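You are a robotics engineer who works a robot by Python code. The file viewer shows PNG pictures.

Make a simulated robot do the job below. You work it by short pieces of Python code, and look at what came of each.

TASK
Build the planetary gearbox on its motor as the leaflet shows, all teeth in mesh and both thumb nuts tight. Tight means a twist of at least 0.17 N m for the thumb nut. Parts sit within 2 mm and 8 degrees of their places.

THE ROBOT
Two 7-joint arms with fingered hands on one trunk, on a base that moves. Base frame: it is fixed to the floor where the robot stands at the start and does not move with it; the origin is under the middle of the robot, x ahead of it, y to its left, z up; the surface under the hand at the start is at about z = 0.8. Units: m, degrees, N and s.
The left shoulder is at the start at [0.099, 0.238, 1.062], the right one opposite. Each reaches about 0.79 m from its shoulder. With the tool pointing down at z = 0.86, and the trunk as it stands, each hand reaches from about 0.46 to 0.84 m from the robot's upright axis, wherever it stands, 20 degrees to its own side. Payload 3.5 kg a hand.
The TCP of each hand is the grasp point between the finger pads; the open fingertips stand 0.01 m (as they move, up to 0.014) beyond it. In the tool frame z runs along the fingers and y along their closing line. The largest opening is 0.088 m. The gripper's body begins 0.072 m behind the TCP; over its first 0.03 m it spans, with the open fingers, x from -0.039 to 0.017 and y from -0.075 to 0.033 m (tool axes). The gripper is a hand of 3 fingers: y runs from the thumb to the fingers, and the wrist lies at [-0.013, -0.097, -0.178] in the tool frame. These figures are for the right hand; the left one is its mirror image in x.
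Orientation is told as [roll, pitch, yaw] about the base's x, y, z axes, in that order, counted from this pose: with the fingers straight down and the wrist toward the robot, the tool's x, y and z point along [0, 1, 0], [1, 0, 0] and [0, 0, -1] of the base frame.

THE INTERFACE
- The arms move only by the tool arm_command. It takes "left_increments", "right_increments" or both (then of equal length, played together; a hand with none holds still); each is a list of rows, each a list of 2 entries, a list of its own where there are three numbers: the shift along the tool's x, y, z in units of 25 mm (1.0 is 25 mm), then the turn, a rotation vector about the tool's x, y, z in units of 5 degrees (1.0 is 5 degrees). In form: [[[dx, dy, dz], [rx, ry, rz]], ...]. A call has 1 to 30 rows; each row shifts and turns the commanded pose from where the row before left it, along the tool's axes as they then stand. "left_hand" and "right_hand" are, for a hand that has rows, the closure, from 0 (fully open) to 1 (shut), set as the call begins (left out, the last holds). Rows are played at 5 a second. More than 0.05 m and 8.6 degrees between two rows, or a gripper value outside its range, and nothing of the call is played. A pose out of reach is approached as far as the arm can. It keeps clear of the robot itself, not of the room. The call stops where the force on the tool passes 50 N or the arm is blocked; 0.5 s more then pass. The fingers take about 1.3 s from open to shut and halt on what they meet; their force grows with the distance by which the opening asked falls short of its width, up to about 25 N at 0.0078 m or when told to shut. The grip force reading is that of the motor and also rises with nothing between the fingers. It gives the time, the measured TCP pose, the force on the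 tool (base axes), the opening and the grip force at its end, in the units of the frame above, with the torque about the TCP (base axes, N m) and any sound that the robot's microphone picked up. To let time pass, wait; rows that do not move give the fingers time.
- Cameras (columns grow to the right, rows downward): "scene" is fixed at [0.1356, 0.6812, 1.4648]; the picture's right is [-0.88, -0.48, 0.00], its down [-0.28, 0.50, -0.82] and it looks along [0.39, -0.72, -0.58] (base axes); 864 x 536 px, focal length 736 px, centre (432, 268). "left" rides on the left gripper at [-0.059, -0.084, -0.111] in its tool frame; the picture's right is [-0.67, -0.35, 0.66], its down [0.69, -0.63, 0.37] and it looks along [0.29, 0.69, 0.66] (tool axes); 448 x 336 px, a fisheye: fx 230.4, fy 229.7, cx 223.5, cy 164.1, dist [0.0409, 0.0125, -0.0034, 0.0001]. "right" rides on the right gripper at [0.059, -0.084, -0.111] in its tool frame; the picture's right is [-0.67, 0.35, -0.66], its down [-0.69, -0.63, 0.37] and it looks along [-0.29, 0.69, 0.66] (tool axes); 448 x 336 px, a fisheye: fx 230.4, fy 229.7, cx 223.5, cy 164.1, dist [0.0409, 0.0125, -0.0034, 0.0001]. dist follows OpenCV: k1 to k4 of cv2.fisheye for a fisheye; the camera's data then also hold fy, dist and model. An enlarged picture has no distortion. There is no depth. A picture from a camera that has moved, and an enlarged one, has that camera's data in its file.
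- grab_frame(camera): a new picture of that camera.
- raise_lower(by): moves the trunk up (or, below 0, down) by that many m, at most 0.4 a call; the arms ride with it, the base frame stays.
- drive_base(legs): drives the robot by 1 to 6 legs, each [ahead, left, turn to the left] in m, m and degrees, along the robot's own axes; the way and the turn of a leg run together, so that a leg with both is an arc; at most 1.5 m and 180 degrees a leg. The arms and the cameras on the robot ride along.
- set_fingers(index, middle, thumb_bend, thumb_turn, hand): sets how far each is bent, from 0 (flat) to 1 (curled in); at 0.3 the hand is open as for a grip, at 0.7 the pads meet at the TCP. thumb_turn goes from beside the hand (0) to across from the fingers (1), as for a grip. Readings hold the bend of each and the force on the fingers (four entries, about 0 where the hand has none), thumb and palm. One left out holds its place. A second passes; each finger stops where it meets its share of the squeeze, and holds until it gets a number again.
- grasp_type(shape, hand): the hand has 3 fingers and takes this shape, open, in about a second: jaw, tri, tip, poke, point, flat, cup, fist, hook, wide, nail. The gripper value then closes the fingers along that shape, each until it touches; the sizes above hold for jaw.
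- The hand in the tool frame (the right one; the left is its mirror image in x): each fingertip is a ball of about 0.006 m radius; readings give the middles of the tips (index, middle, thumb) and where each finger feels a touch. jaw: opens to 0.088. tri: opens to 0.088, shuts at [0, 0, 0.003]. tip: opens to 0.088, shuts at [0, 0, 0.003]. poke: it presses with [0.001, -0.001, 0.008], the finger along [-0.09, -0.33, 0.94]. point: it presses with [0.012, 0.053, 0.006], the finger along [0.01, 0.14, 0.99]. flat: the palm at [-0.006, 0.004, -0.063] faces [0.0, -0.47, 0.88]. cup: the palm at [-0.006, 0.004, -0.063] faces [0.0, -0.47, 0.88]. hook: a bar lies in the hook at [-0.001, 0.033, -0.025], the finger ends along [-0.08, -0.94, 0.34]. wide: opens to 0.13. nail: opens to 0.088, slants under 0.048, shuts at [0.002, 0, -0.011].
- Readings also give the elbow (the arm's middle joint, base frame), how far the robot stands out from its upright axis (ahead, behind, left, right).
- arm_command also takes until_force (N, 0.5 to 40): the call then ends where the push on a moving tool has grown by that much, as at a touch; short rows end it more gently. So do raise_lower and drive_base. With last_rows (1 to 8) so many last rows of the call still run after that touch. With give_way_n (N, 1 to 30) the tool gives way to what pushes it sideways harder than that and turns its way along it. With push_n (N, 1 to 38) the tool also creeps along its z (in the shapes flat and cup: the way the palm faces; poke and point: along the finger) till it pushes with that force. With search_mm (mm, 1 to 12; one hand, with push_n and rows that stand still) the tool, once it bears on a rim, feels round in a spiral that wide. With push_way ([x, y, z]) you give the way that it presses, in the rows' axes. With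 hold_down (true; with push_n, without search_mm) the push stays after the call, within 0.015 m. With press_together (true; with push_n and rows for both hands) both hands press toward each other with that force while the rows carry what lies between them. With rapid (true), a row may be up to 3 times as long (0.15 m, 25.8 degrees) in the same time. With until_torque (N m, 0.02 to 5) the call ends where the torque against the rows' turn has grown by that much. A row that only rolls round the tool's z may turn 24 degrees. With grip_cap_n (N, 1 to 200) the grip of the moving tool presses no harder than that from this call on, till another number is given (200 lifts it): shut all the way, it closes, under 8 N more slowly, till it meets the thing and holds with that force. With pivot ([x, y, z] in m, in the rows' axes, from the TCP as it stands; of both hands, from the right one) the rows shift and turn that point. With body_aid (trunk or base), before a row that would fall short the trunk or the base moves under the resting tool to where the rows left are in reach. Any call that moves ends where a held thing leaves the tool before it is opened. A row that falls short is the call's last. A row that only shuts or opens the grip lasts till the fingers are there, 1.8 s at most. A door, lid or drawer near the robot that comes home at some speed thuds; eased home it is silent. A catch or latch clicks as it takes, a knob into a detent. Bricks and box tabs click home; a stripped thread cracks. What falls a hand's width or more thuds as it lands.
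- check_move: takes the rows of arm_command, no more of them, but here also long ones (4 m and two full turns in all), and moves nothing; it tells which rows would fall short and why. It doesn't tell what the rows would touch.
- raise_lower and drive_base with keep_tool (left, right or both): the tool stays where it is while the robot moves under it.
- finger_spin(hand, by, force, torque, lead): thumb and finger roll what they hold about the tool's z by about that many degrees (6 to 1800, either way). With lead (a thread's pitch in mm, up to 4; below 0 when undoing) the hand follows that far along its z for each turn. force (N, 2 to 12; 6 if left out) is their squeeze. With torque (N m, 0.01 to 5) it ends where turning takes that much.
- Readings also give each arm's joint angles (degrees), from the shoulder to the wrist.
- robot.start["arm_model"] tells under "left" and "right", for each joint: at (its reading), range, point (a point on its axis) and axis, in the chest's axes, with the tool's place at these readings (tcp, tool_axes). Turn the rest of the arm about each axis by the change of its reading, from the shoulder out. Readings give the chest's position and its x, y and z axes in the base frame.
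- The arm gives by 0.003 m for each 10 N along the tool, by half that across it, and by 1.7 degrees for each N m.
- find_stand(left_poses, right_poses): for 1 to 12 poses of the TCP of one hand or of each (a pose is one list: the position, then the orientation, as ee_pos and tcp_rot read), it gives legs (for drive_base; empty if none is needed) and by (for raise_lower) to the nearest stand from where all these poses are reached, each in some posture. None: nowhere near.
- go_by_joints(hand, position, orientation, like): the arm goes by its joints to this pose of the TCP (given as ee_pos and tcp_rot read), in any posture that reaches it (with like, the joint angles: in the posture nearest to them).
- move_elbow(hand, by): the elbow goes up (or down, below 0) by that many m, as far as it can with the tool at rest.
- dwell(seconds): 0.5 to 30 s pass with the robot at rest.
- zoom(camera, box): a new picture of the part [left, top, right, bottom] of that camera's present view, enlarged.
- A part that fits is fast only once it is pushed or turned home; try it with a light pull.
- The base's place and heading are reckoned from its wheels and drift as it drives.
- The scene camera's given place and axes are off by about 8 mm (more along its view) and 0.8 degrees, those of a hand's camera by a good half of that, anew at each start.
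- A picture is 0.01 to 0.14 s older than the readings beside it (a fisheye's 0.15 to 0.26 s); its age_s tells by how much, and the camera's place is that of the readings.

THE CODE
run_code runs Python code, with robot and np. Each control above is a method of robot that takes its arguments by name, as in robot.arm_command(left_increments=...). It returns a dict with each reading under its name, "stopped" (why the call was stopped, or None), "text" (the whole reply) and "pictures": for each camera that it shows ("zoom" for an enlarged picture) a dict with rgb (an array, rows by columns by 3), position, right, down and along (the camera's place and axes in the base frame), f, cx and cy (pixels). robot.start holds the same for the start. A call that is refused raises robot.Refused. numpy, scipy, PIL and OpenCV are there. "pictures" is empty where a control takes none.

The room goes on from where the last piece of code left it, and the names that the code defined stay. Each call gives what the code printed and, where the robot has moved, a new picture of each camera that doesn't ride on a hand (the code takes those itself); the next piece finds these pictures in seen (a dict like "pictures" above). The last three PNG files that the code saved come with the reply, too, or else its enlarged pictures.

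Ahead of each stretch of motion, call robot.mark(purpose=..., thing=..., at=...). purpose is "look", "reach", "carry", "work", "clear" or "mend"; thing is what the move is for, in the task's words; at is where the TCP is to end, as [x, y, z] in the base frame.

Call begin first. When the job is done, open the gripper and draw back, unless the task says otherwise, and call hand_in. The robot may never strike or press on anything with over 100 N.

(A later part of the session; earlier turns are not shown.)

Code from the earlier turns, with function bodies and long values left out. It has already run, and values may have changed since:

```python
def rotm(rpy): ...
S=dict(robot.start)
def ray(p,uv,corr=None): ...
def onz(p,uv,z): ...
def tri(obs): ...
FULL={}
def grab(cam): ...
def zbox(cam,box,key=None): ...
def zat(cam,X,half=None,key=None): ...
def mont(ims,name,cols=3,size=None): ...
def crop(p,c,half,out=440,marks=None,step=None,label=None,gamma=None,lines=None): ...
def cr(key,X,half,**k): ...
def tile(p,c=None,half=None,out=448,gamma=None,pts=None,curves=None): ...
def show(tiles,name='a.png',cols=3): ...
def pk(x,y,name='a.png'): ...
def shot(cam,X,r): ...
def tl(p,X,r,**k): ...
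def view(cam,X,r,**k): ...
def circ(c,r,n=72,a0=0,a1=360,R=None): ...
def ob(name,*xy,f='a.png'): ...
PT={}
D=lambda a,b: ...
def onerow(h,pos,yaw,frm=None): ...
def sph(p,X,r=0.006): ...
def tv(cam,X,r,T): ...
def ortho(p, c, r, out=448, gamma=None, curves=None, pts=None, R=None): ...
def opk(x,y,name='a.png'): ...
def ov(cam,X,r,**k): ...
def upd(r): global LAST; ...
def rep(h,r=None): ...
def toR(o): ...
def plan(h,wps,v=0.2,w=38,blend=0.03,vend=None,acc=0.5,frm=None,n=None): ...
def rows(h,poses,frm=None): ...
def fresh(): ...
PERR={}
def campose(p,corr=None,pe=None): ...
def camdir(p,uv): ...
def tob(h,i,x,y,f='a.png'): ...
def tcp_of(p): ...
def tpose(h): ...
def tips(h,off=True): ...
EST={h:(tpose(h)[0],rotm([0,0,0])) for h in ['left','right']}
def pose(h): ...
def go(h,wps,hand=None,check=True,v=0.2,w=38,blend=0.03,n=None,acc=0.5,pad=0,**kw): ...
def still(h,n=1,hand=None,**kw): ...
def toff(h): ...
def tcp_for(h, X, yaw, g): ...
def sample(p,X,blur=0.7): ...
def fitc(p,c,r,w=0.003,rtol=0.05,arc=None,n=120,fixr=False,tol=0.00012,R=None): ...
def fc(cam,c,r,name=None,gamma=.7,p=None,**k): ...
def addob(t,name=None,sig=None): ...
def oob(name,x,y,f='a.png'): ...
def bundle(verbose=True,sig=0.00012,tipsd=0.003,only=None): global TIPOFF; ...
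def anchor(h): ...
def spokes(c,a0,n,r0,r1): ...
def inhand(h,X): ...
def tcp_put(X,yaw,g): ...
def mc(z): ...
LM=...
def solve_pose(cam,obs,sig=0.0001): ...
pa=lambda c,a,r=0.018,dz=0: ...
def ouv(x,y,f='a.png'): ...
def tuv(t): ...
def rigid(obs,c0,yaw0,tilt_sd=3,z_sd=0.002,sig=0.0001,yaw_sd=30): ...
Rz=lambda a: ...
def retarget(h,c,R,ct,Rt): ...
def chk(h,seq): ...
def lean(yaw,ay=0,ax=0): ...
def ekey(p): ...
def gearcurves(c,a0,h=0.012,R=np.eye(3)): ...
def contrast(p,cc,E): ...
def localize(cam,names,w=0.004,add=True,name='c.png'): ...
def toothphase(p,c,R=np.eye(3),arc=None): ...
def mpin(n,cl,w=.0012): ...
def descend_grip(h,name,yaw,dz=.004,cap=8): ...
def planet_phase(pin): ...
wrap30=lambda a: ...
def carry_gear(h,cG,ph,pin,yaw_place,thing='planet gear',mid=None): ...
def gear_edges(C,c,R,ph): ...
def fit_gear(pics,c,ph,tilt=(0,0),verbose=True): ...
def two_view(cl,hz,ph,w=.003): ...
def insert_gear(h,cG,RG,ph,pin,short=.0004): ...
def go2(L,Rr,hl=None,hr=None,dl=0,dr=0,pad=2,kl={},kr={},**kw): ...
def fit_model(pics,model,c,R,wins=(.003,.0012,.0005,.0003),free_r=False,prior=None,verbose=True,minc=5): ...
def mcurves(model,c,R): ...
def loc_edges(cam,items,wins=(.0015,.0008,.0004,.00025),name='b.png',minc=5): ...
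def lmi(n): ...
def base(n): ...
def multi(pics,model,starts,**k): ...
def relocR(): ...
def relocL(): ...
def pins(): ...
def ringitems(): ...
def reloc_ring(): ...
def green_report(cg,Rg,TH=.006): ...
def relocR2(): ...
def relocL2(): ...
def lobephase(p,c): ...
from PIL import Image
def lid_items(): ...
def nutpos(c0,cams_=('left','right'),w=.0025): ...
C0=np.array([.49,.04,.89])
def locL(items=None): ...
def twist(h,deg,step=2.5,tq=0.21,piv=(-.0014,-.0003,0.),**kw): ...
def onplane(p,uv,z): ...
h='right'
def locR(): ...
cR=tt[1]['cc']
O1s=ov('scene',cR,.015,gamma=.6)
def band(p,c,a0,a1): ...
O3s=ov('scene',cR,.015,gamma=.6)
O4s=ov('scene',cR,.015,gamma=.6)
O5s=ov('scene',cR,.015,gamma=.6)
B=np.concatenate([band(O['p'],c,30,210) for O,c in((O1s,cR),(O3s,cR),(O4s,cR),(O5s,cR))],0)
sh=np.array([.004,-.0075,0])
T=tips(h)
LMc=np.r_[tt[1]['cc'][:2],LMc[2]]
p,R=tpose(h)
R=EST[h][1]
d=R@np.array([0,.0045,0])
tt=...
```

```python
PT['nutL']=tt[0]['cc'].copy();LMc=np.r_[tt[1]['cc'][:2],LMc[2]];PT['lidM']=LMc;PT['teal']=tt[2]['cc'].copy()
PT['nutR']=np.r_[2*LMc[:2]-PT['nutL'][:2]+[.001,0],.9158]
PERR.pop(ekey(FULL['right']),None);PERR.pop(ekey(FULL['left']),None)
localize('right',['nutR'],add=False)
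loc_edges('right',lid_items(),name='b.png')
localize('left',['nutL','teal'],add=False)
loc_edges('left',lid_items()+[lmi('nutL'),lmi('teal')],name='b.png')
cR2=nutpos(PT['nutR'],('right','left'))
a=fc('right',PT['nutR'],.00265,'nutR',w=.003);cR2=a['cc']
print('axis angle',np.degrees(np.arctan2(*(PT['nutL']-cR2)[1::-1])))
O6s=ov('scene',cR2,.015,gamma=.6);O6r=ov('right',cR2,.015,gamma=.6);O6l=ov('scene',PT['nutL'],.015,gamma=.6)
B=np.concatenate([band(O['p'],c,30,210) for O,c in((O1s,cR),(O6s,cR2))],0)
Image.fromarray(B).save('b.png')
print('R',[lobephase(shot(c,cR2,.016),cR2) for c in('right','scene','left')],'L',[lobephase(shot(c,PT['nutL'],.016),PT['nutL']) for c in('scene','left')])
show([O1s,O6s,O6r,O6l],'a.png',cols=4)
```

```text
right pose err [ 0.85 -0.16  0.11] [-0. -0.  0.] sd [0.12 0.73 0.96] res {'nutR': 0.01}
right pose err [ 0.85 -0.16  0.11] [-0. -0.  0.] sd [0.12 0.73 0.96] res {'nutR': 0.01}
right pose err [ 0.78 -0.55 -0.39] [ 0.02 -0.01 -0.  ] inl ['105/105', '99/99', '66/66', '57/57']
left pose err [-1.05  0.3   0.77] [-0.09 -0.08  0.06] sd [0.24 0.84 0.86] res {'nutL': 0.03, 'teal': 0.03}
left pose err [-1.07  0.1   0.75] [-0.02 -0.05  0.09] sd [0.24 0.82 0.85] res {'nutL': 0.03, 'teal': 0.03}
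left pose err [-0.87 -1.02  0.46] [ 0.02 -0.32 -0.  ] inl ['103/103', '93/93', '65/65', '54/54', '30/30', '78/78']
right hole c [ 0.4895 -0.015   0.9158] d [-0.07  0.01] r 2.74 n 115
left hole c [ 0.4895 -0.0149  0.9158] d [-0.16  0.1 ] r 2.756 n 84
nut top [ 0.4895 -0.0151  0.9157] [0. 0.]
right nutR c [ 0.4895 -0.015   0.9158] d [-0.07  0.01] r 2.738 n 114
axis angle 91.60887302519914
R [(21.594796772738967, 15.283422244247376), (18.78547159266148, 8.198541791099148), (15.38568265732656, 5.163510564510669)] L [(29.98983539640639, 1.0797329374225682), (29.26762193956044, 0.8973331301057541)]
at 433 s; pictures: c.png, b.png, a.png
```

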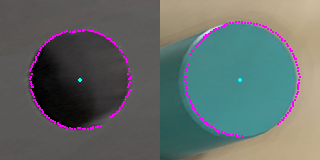

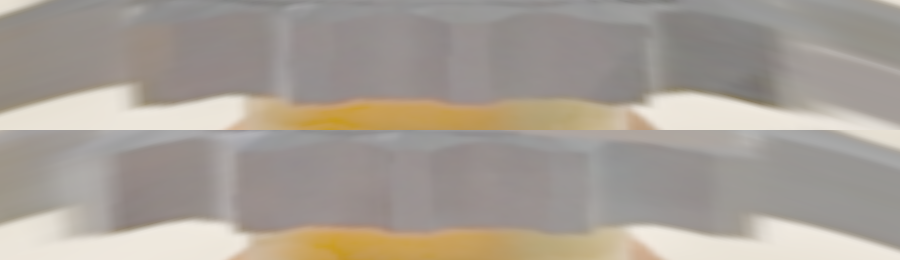

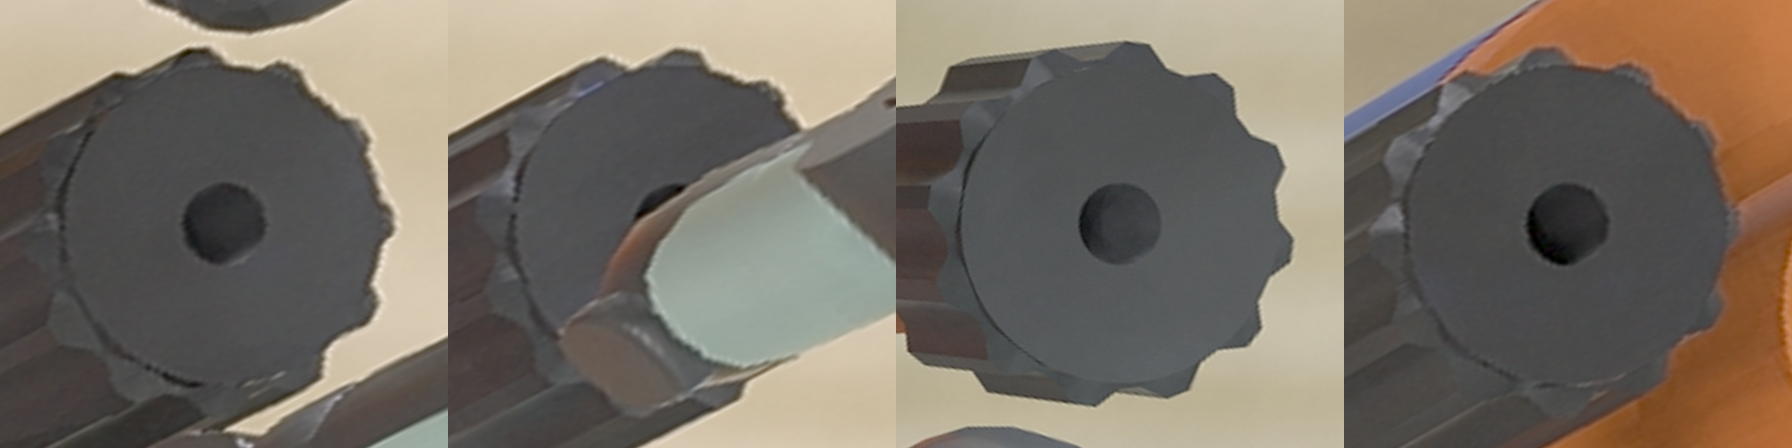

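```python
S0=np.r_[LMc[:2],.9275]
s=[fc(c,S0,.003,'shaft',w=.002) for c in('right','left','scene')]
print(tri([tuv(t) for t in s]),tri([tuv(s[0]),tuv(s[1])]),LMc)
print({k:v for k,v in PT.items() if k[0] in 'gqsc'})
pics=[shot(c,LMc,.05) for c in('right','left','scene')]
M=[([0,0,0],.03384,None),([0,0,.00918],.01489,None),([0,0,.00918],.01082,None),([0,0,.00918],.00909,None)]
c_,R_,inl,_=fit_model(pics,M,LMc,np.eye(3),wins=(.0008,.0005,.0003))
show(s,'a.png',cols=3)
show([view('scene',LMc-[0,0,.02],.065,gamma=.7,out=600),view('left',LMc-[0,0,.015],.06,gamma=.7,out=600),view('right',LMc-[0,0,.015],.06,gamma=.7,out=600)],'b.png',cols=3)
```

```text
right shaft c [0.4881 0.0251 0.9275] d [ 0.2  -0.64] r 2.926 n 83
left shaft c [0.4881 0.0244 0.9275] d [ 0.19 -1.3 ] r 2.944 n 93
scene shaft c [0.4886 0.0244 0.9275] d [ 0.64 -1.31] r 2.926 n 98
(array([0.4881, 0.0254, 0.9282]), [8.026182796089395e-05, 7.966534492768478e-05, 7.562299487950327e-05]) (array([0.4881, 0.0254, 0.9281]), [6.72828349021764e-05, 6.728283490221237e-05]) [0.4879 0.0257 0.8964]
{'car': array([0.5676, 0.1466, 0.8245]), 'gh1': array([0.4194, 0.1577, 0.8157]), 'gh2': array([0.3919, 0.1435, 0.8157]), 'gtop': array([0.4103, 0.1419, 0.8533]), 'shaft': array([0.491 , 0.0309, 0.8836]), 'studL': array([0.4896, 0.0716, 0.9076]), 'studR': array([ 0.4925, -0.0102,  0.9075]), 'sun': array([0.6772, 0.0249, 0.8214]), 'carh': array([0.5676, 0.1466, 0.8239]), 'carh2': array([0.5671, 0.1456, 0.8238]), 'qA': array([0.4985, 0.0473, 0.8894]), 'qB': array([0.4726, 0.0302, 0.8894]), 'qC': array([0.5002, 0.0164, 0.8894]), 'sunM': array([0.4905, 0.0311, 0.8844]), 'gA': array([0.4986, 0.0473, 0.8844]), 'gB': array([0.4729, 0.0302, 0.8844]), 'gC': array([0.5001, 0.0166, 0.8844])}
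fit c [0.4879 0.0257 0.8965] tilt [-0.08 -0.1 ] yaw -0.0 inl [(0, 0, 141), (0, 1, 99), (0, 2, 64), (0, 3, 57), (1, 0, 138), (1, 1, 93), (1, 2, 66), (1, 3, 55), (2, 0, 115), (2, 1, 91), (2, 2, 62), (2, 3, 51)]
at 433 s; pictures: a.png, b.png
```

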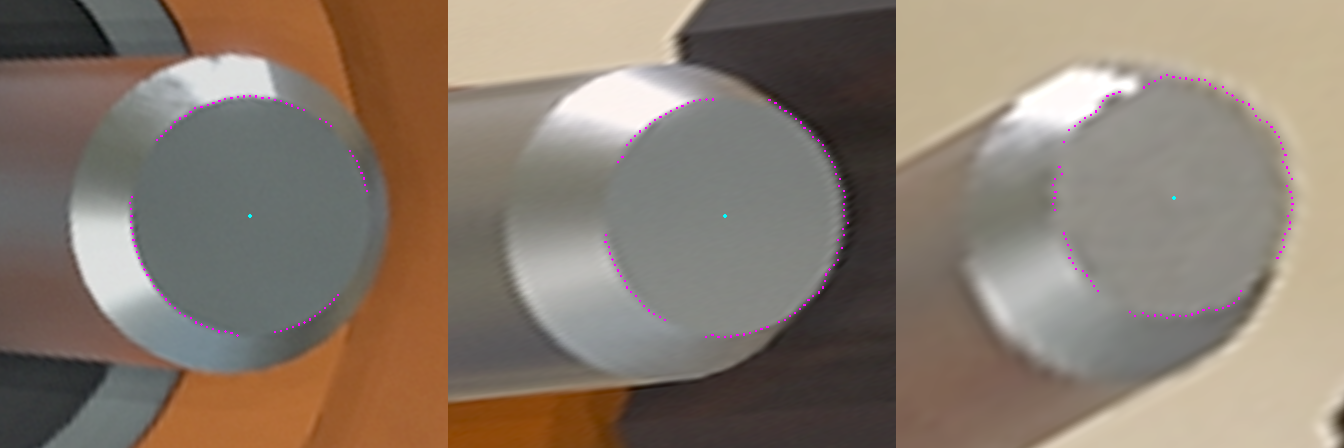

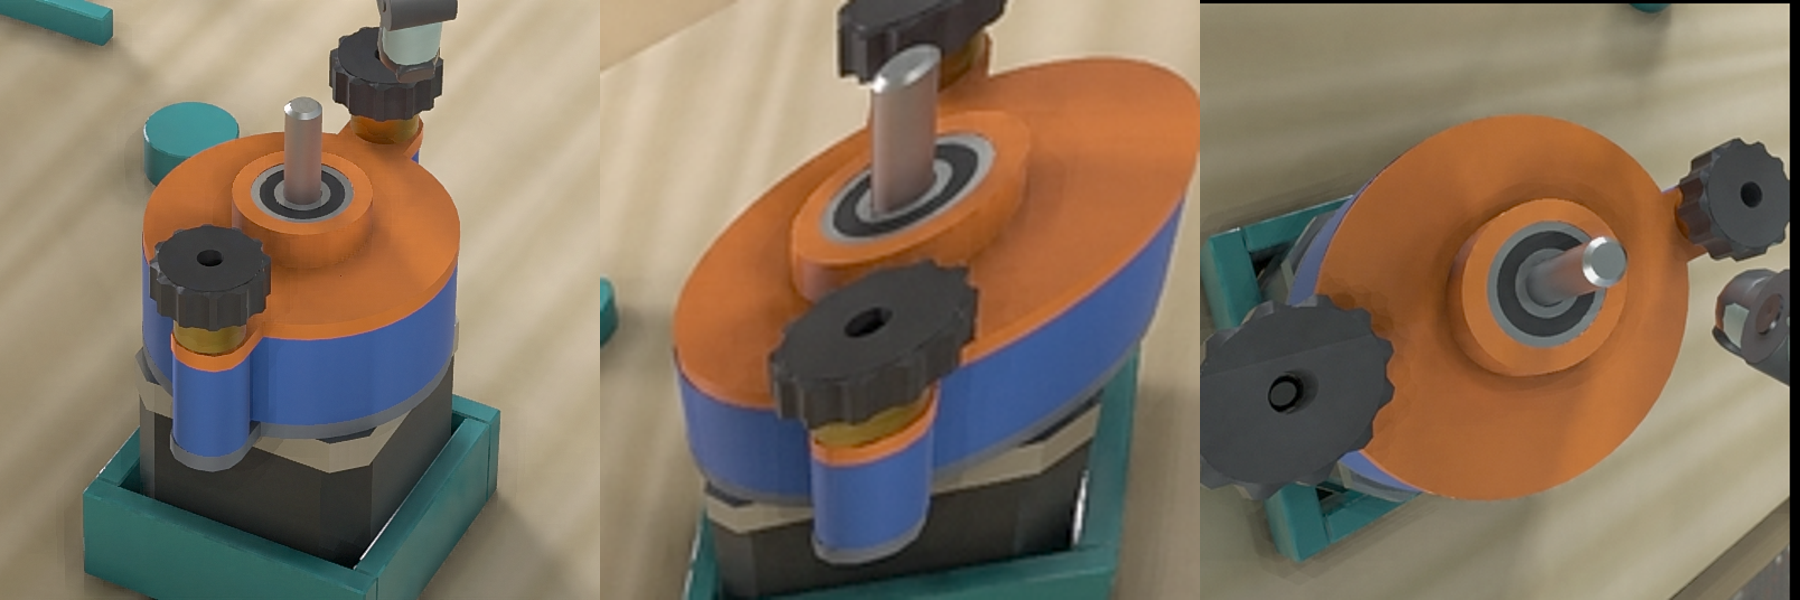

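```python
anchor('right');p,R=EST['right']
pe=np.array([.47,-.19,1.06])
robot.mark(purpose='clear',thing='planetary gearbox',at=[float(x) for x in pe])
ps=plan('right',[(p+[0,-.015,.05],-48),(pe,0)],v=.18,w=38,blend=.03)
rr=rows('right',ps)+[[[0,0,0],[0,0,0]]]
print(len(rr),robot.check_move(right_increments=rr)['text'][:200])
r=upd(robot.arm_command(right_increments=rr,left_increments=[[[0,0,0],[0,0,0]]]*len(rr),right_hand=0.0,left_hand=0.0));rep('right');rep('left')
fresh()
tt=[fc('scene',PT['nutL'],.00265,'nutL',w=.004),fc('scene',cR2,.00265,'nutR',w=.004),fc('scene',LMc+[0,0,.00918],.01082,'brg',w=.004)]
print([lobephase(shot('scene',cR2,.016),cR2)])
show([view('scene',LMc-[0,0,.025],.08,gamma=.7,out=640),view('right',LMc-[0,0,.025],.08,gamma=.7,out=640)],'a.png',cols=2)
Image.fromarray(FULL['right']['rgb']).resize((896,672)).save('r.png')
```

```text
11 every row is in reach
right fingertips at the last pose, as now bent (base frame): [[0.496, -0.185, 1.057], [0.497, -0.199, 1.057], [0.445, -0.19, 1.057]]
t=435.7 stop=None pos=[0.4735, -0.1891, 1.0591] rot=[0.1, 0.0, -0.2] F=[-0.3, 0.0, -0.7] M=[-0.01, -0.01, 0.01] w=0.0882 grip=0.1 ff=[0.0, 0.0, 0.1, 0.0, 0.1, 0.0]
   tips=[[0.0055, 0.0487, 0.002], [-0.0098, 0.0499, 0.0029], [0.0004, -0.0499, 0.0017]] q=[146.8, 84.7, -105.7, 127.8, -114.5, 83.6, -131.3]
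t=435.7 stop=None pos=[0.5714, 0.248, 0.9608] rot=[0.0, -0.2, -35.2] F=[-0.5, 0.7, 0.3] M=[0.02, -0.02, 0.03] w=0.0821 grip=0.1 ff=[0.0, 0.0, 0.0, 0.1, 0.0, 0.0]
   tips=[[-0.0048, 0.0481, 0.0031], [0.0099, 0.0499, 0.0028], [-0.0002, -0.0506, 0.0012]] q=[84.4, 82.9, -57.7, 104.8, 112.0, -68.3, 27.7]
scene nutL c [0.4873 0.0664 0.9158] d [-0.01  0.01] r 2.698 n 112
scene nutR c [ 0.4895 -0.0152  0.9158] d [-0.02 -0.26] r 2.715 n 102
scene brg c [0.4879 0.0257 0.9056] d [-0.01 -0.  ] r 10.807 n 86
[(20.97918470858874, 11.187169945386257)]
at 436 s; pictures: scene, a.png, r.png
```

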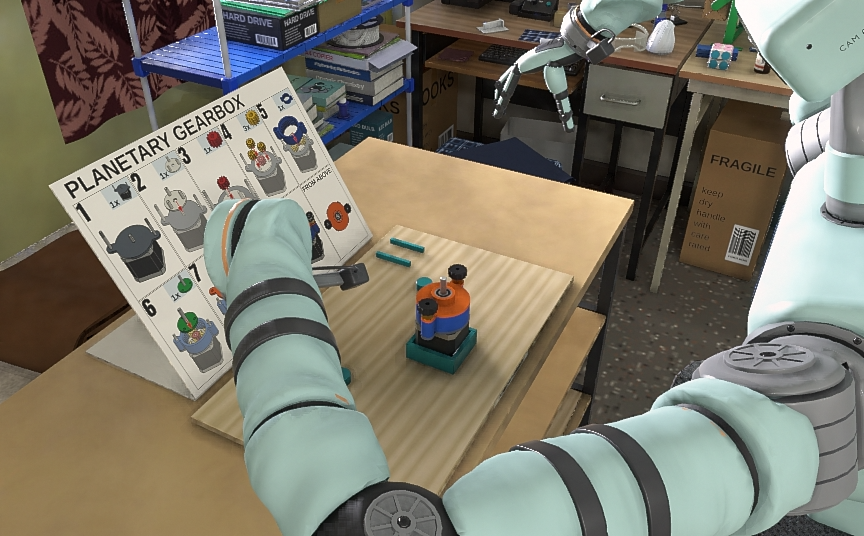

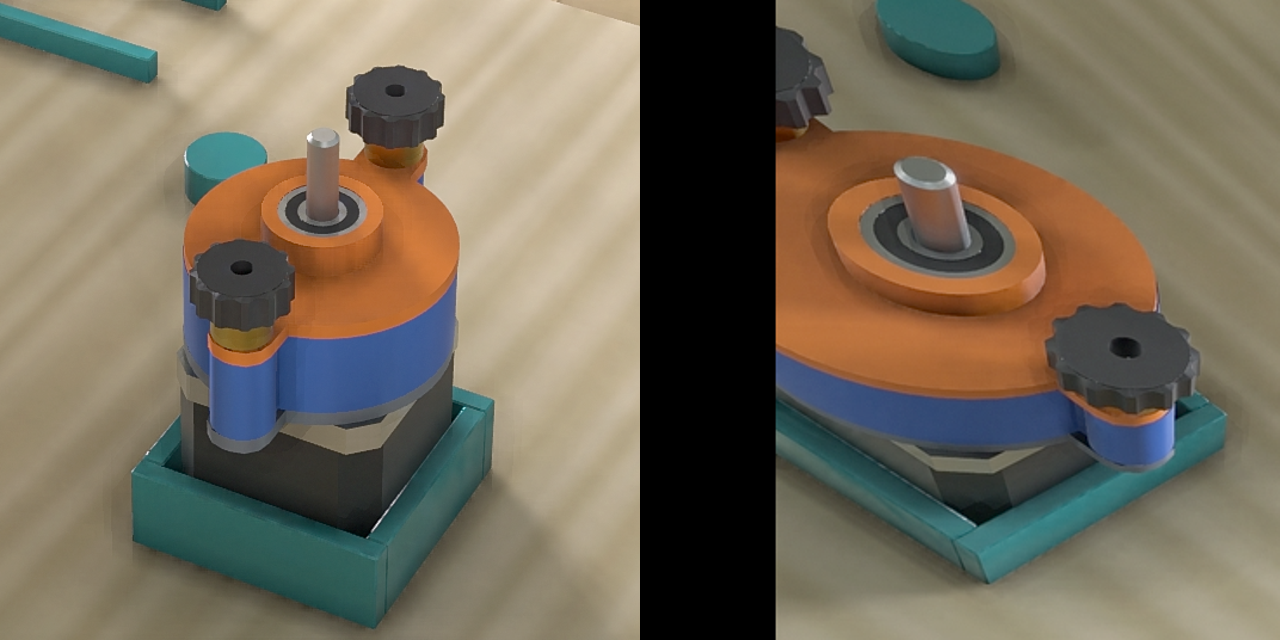

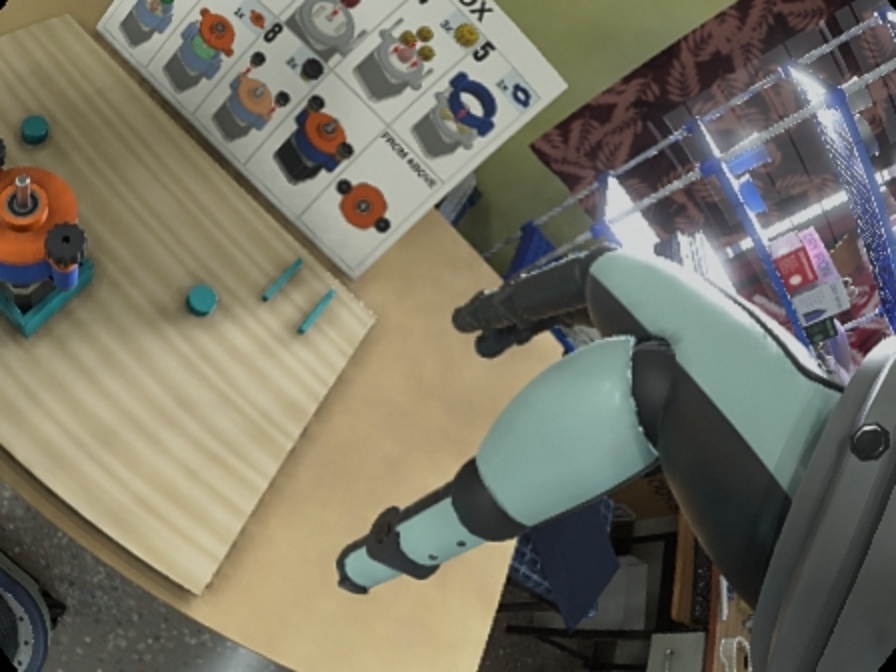

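Request:
hand_in()

```text
Handed in.
```

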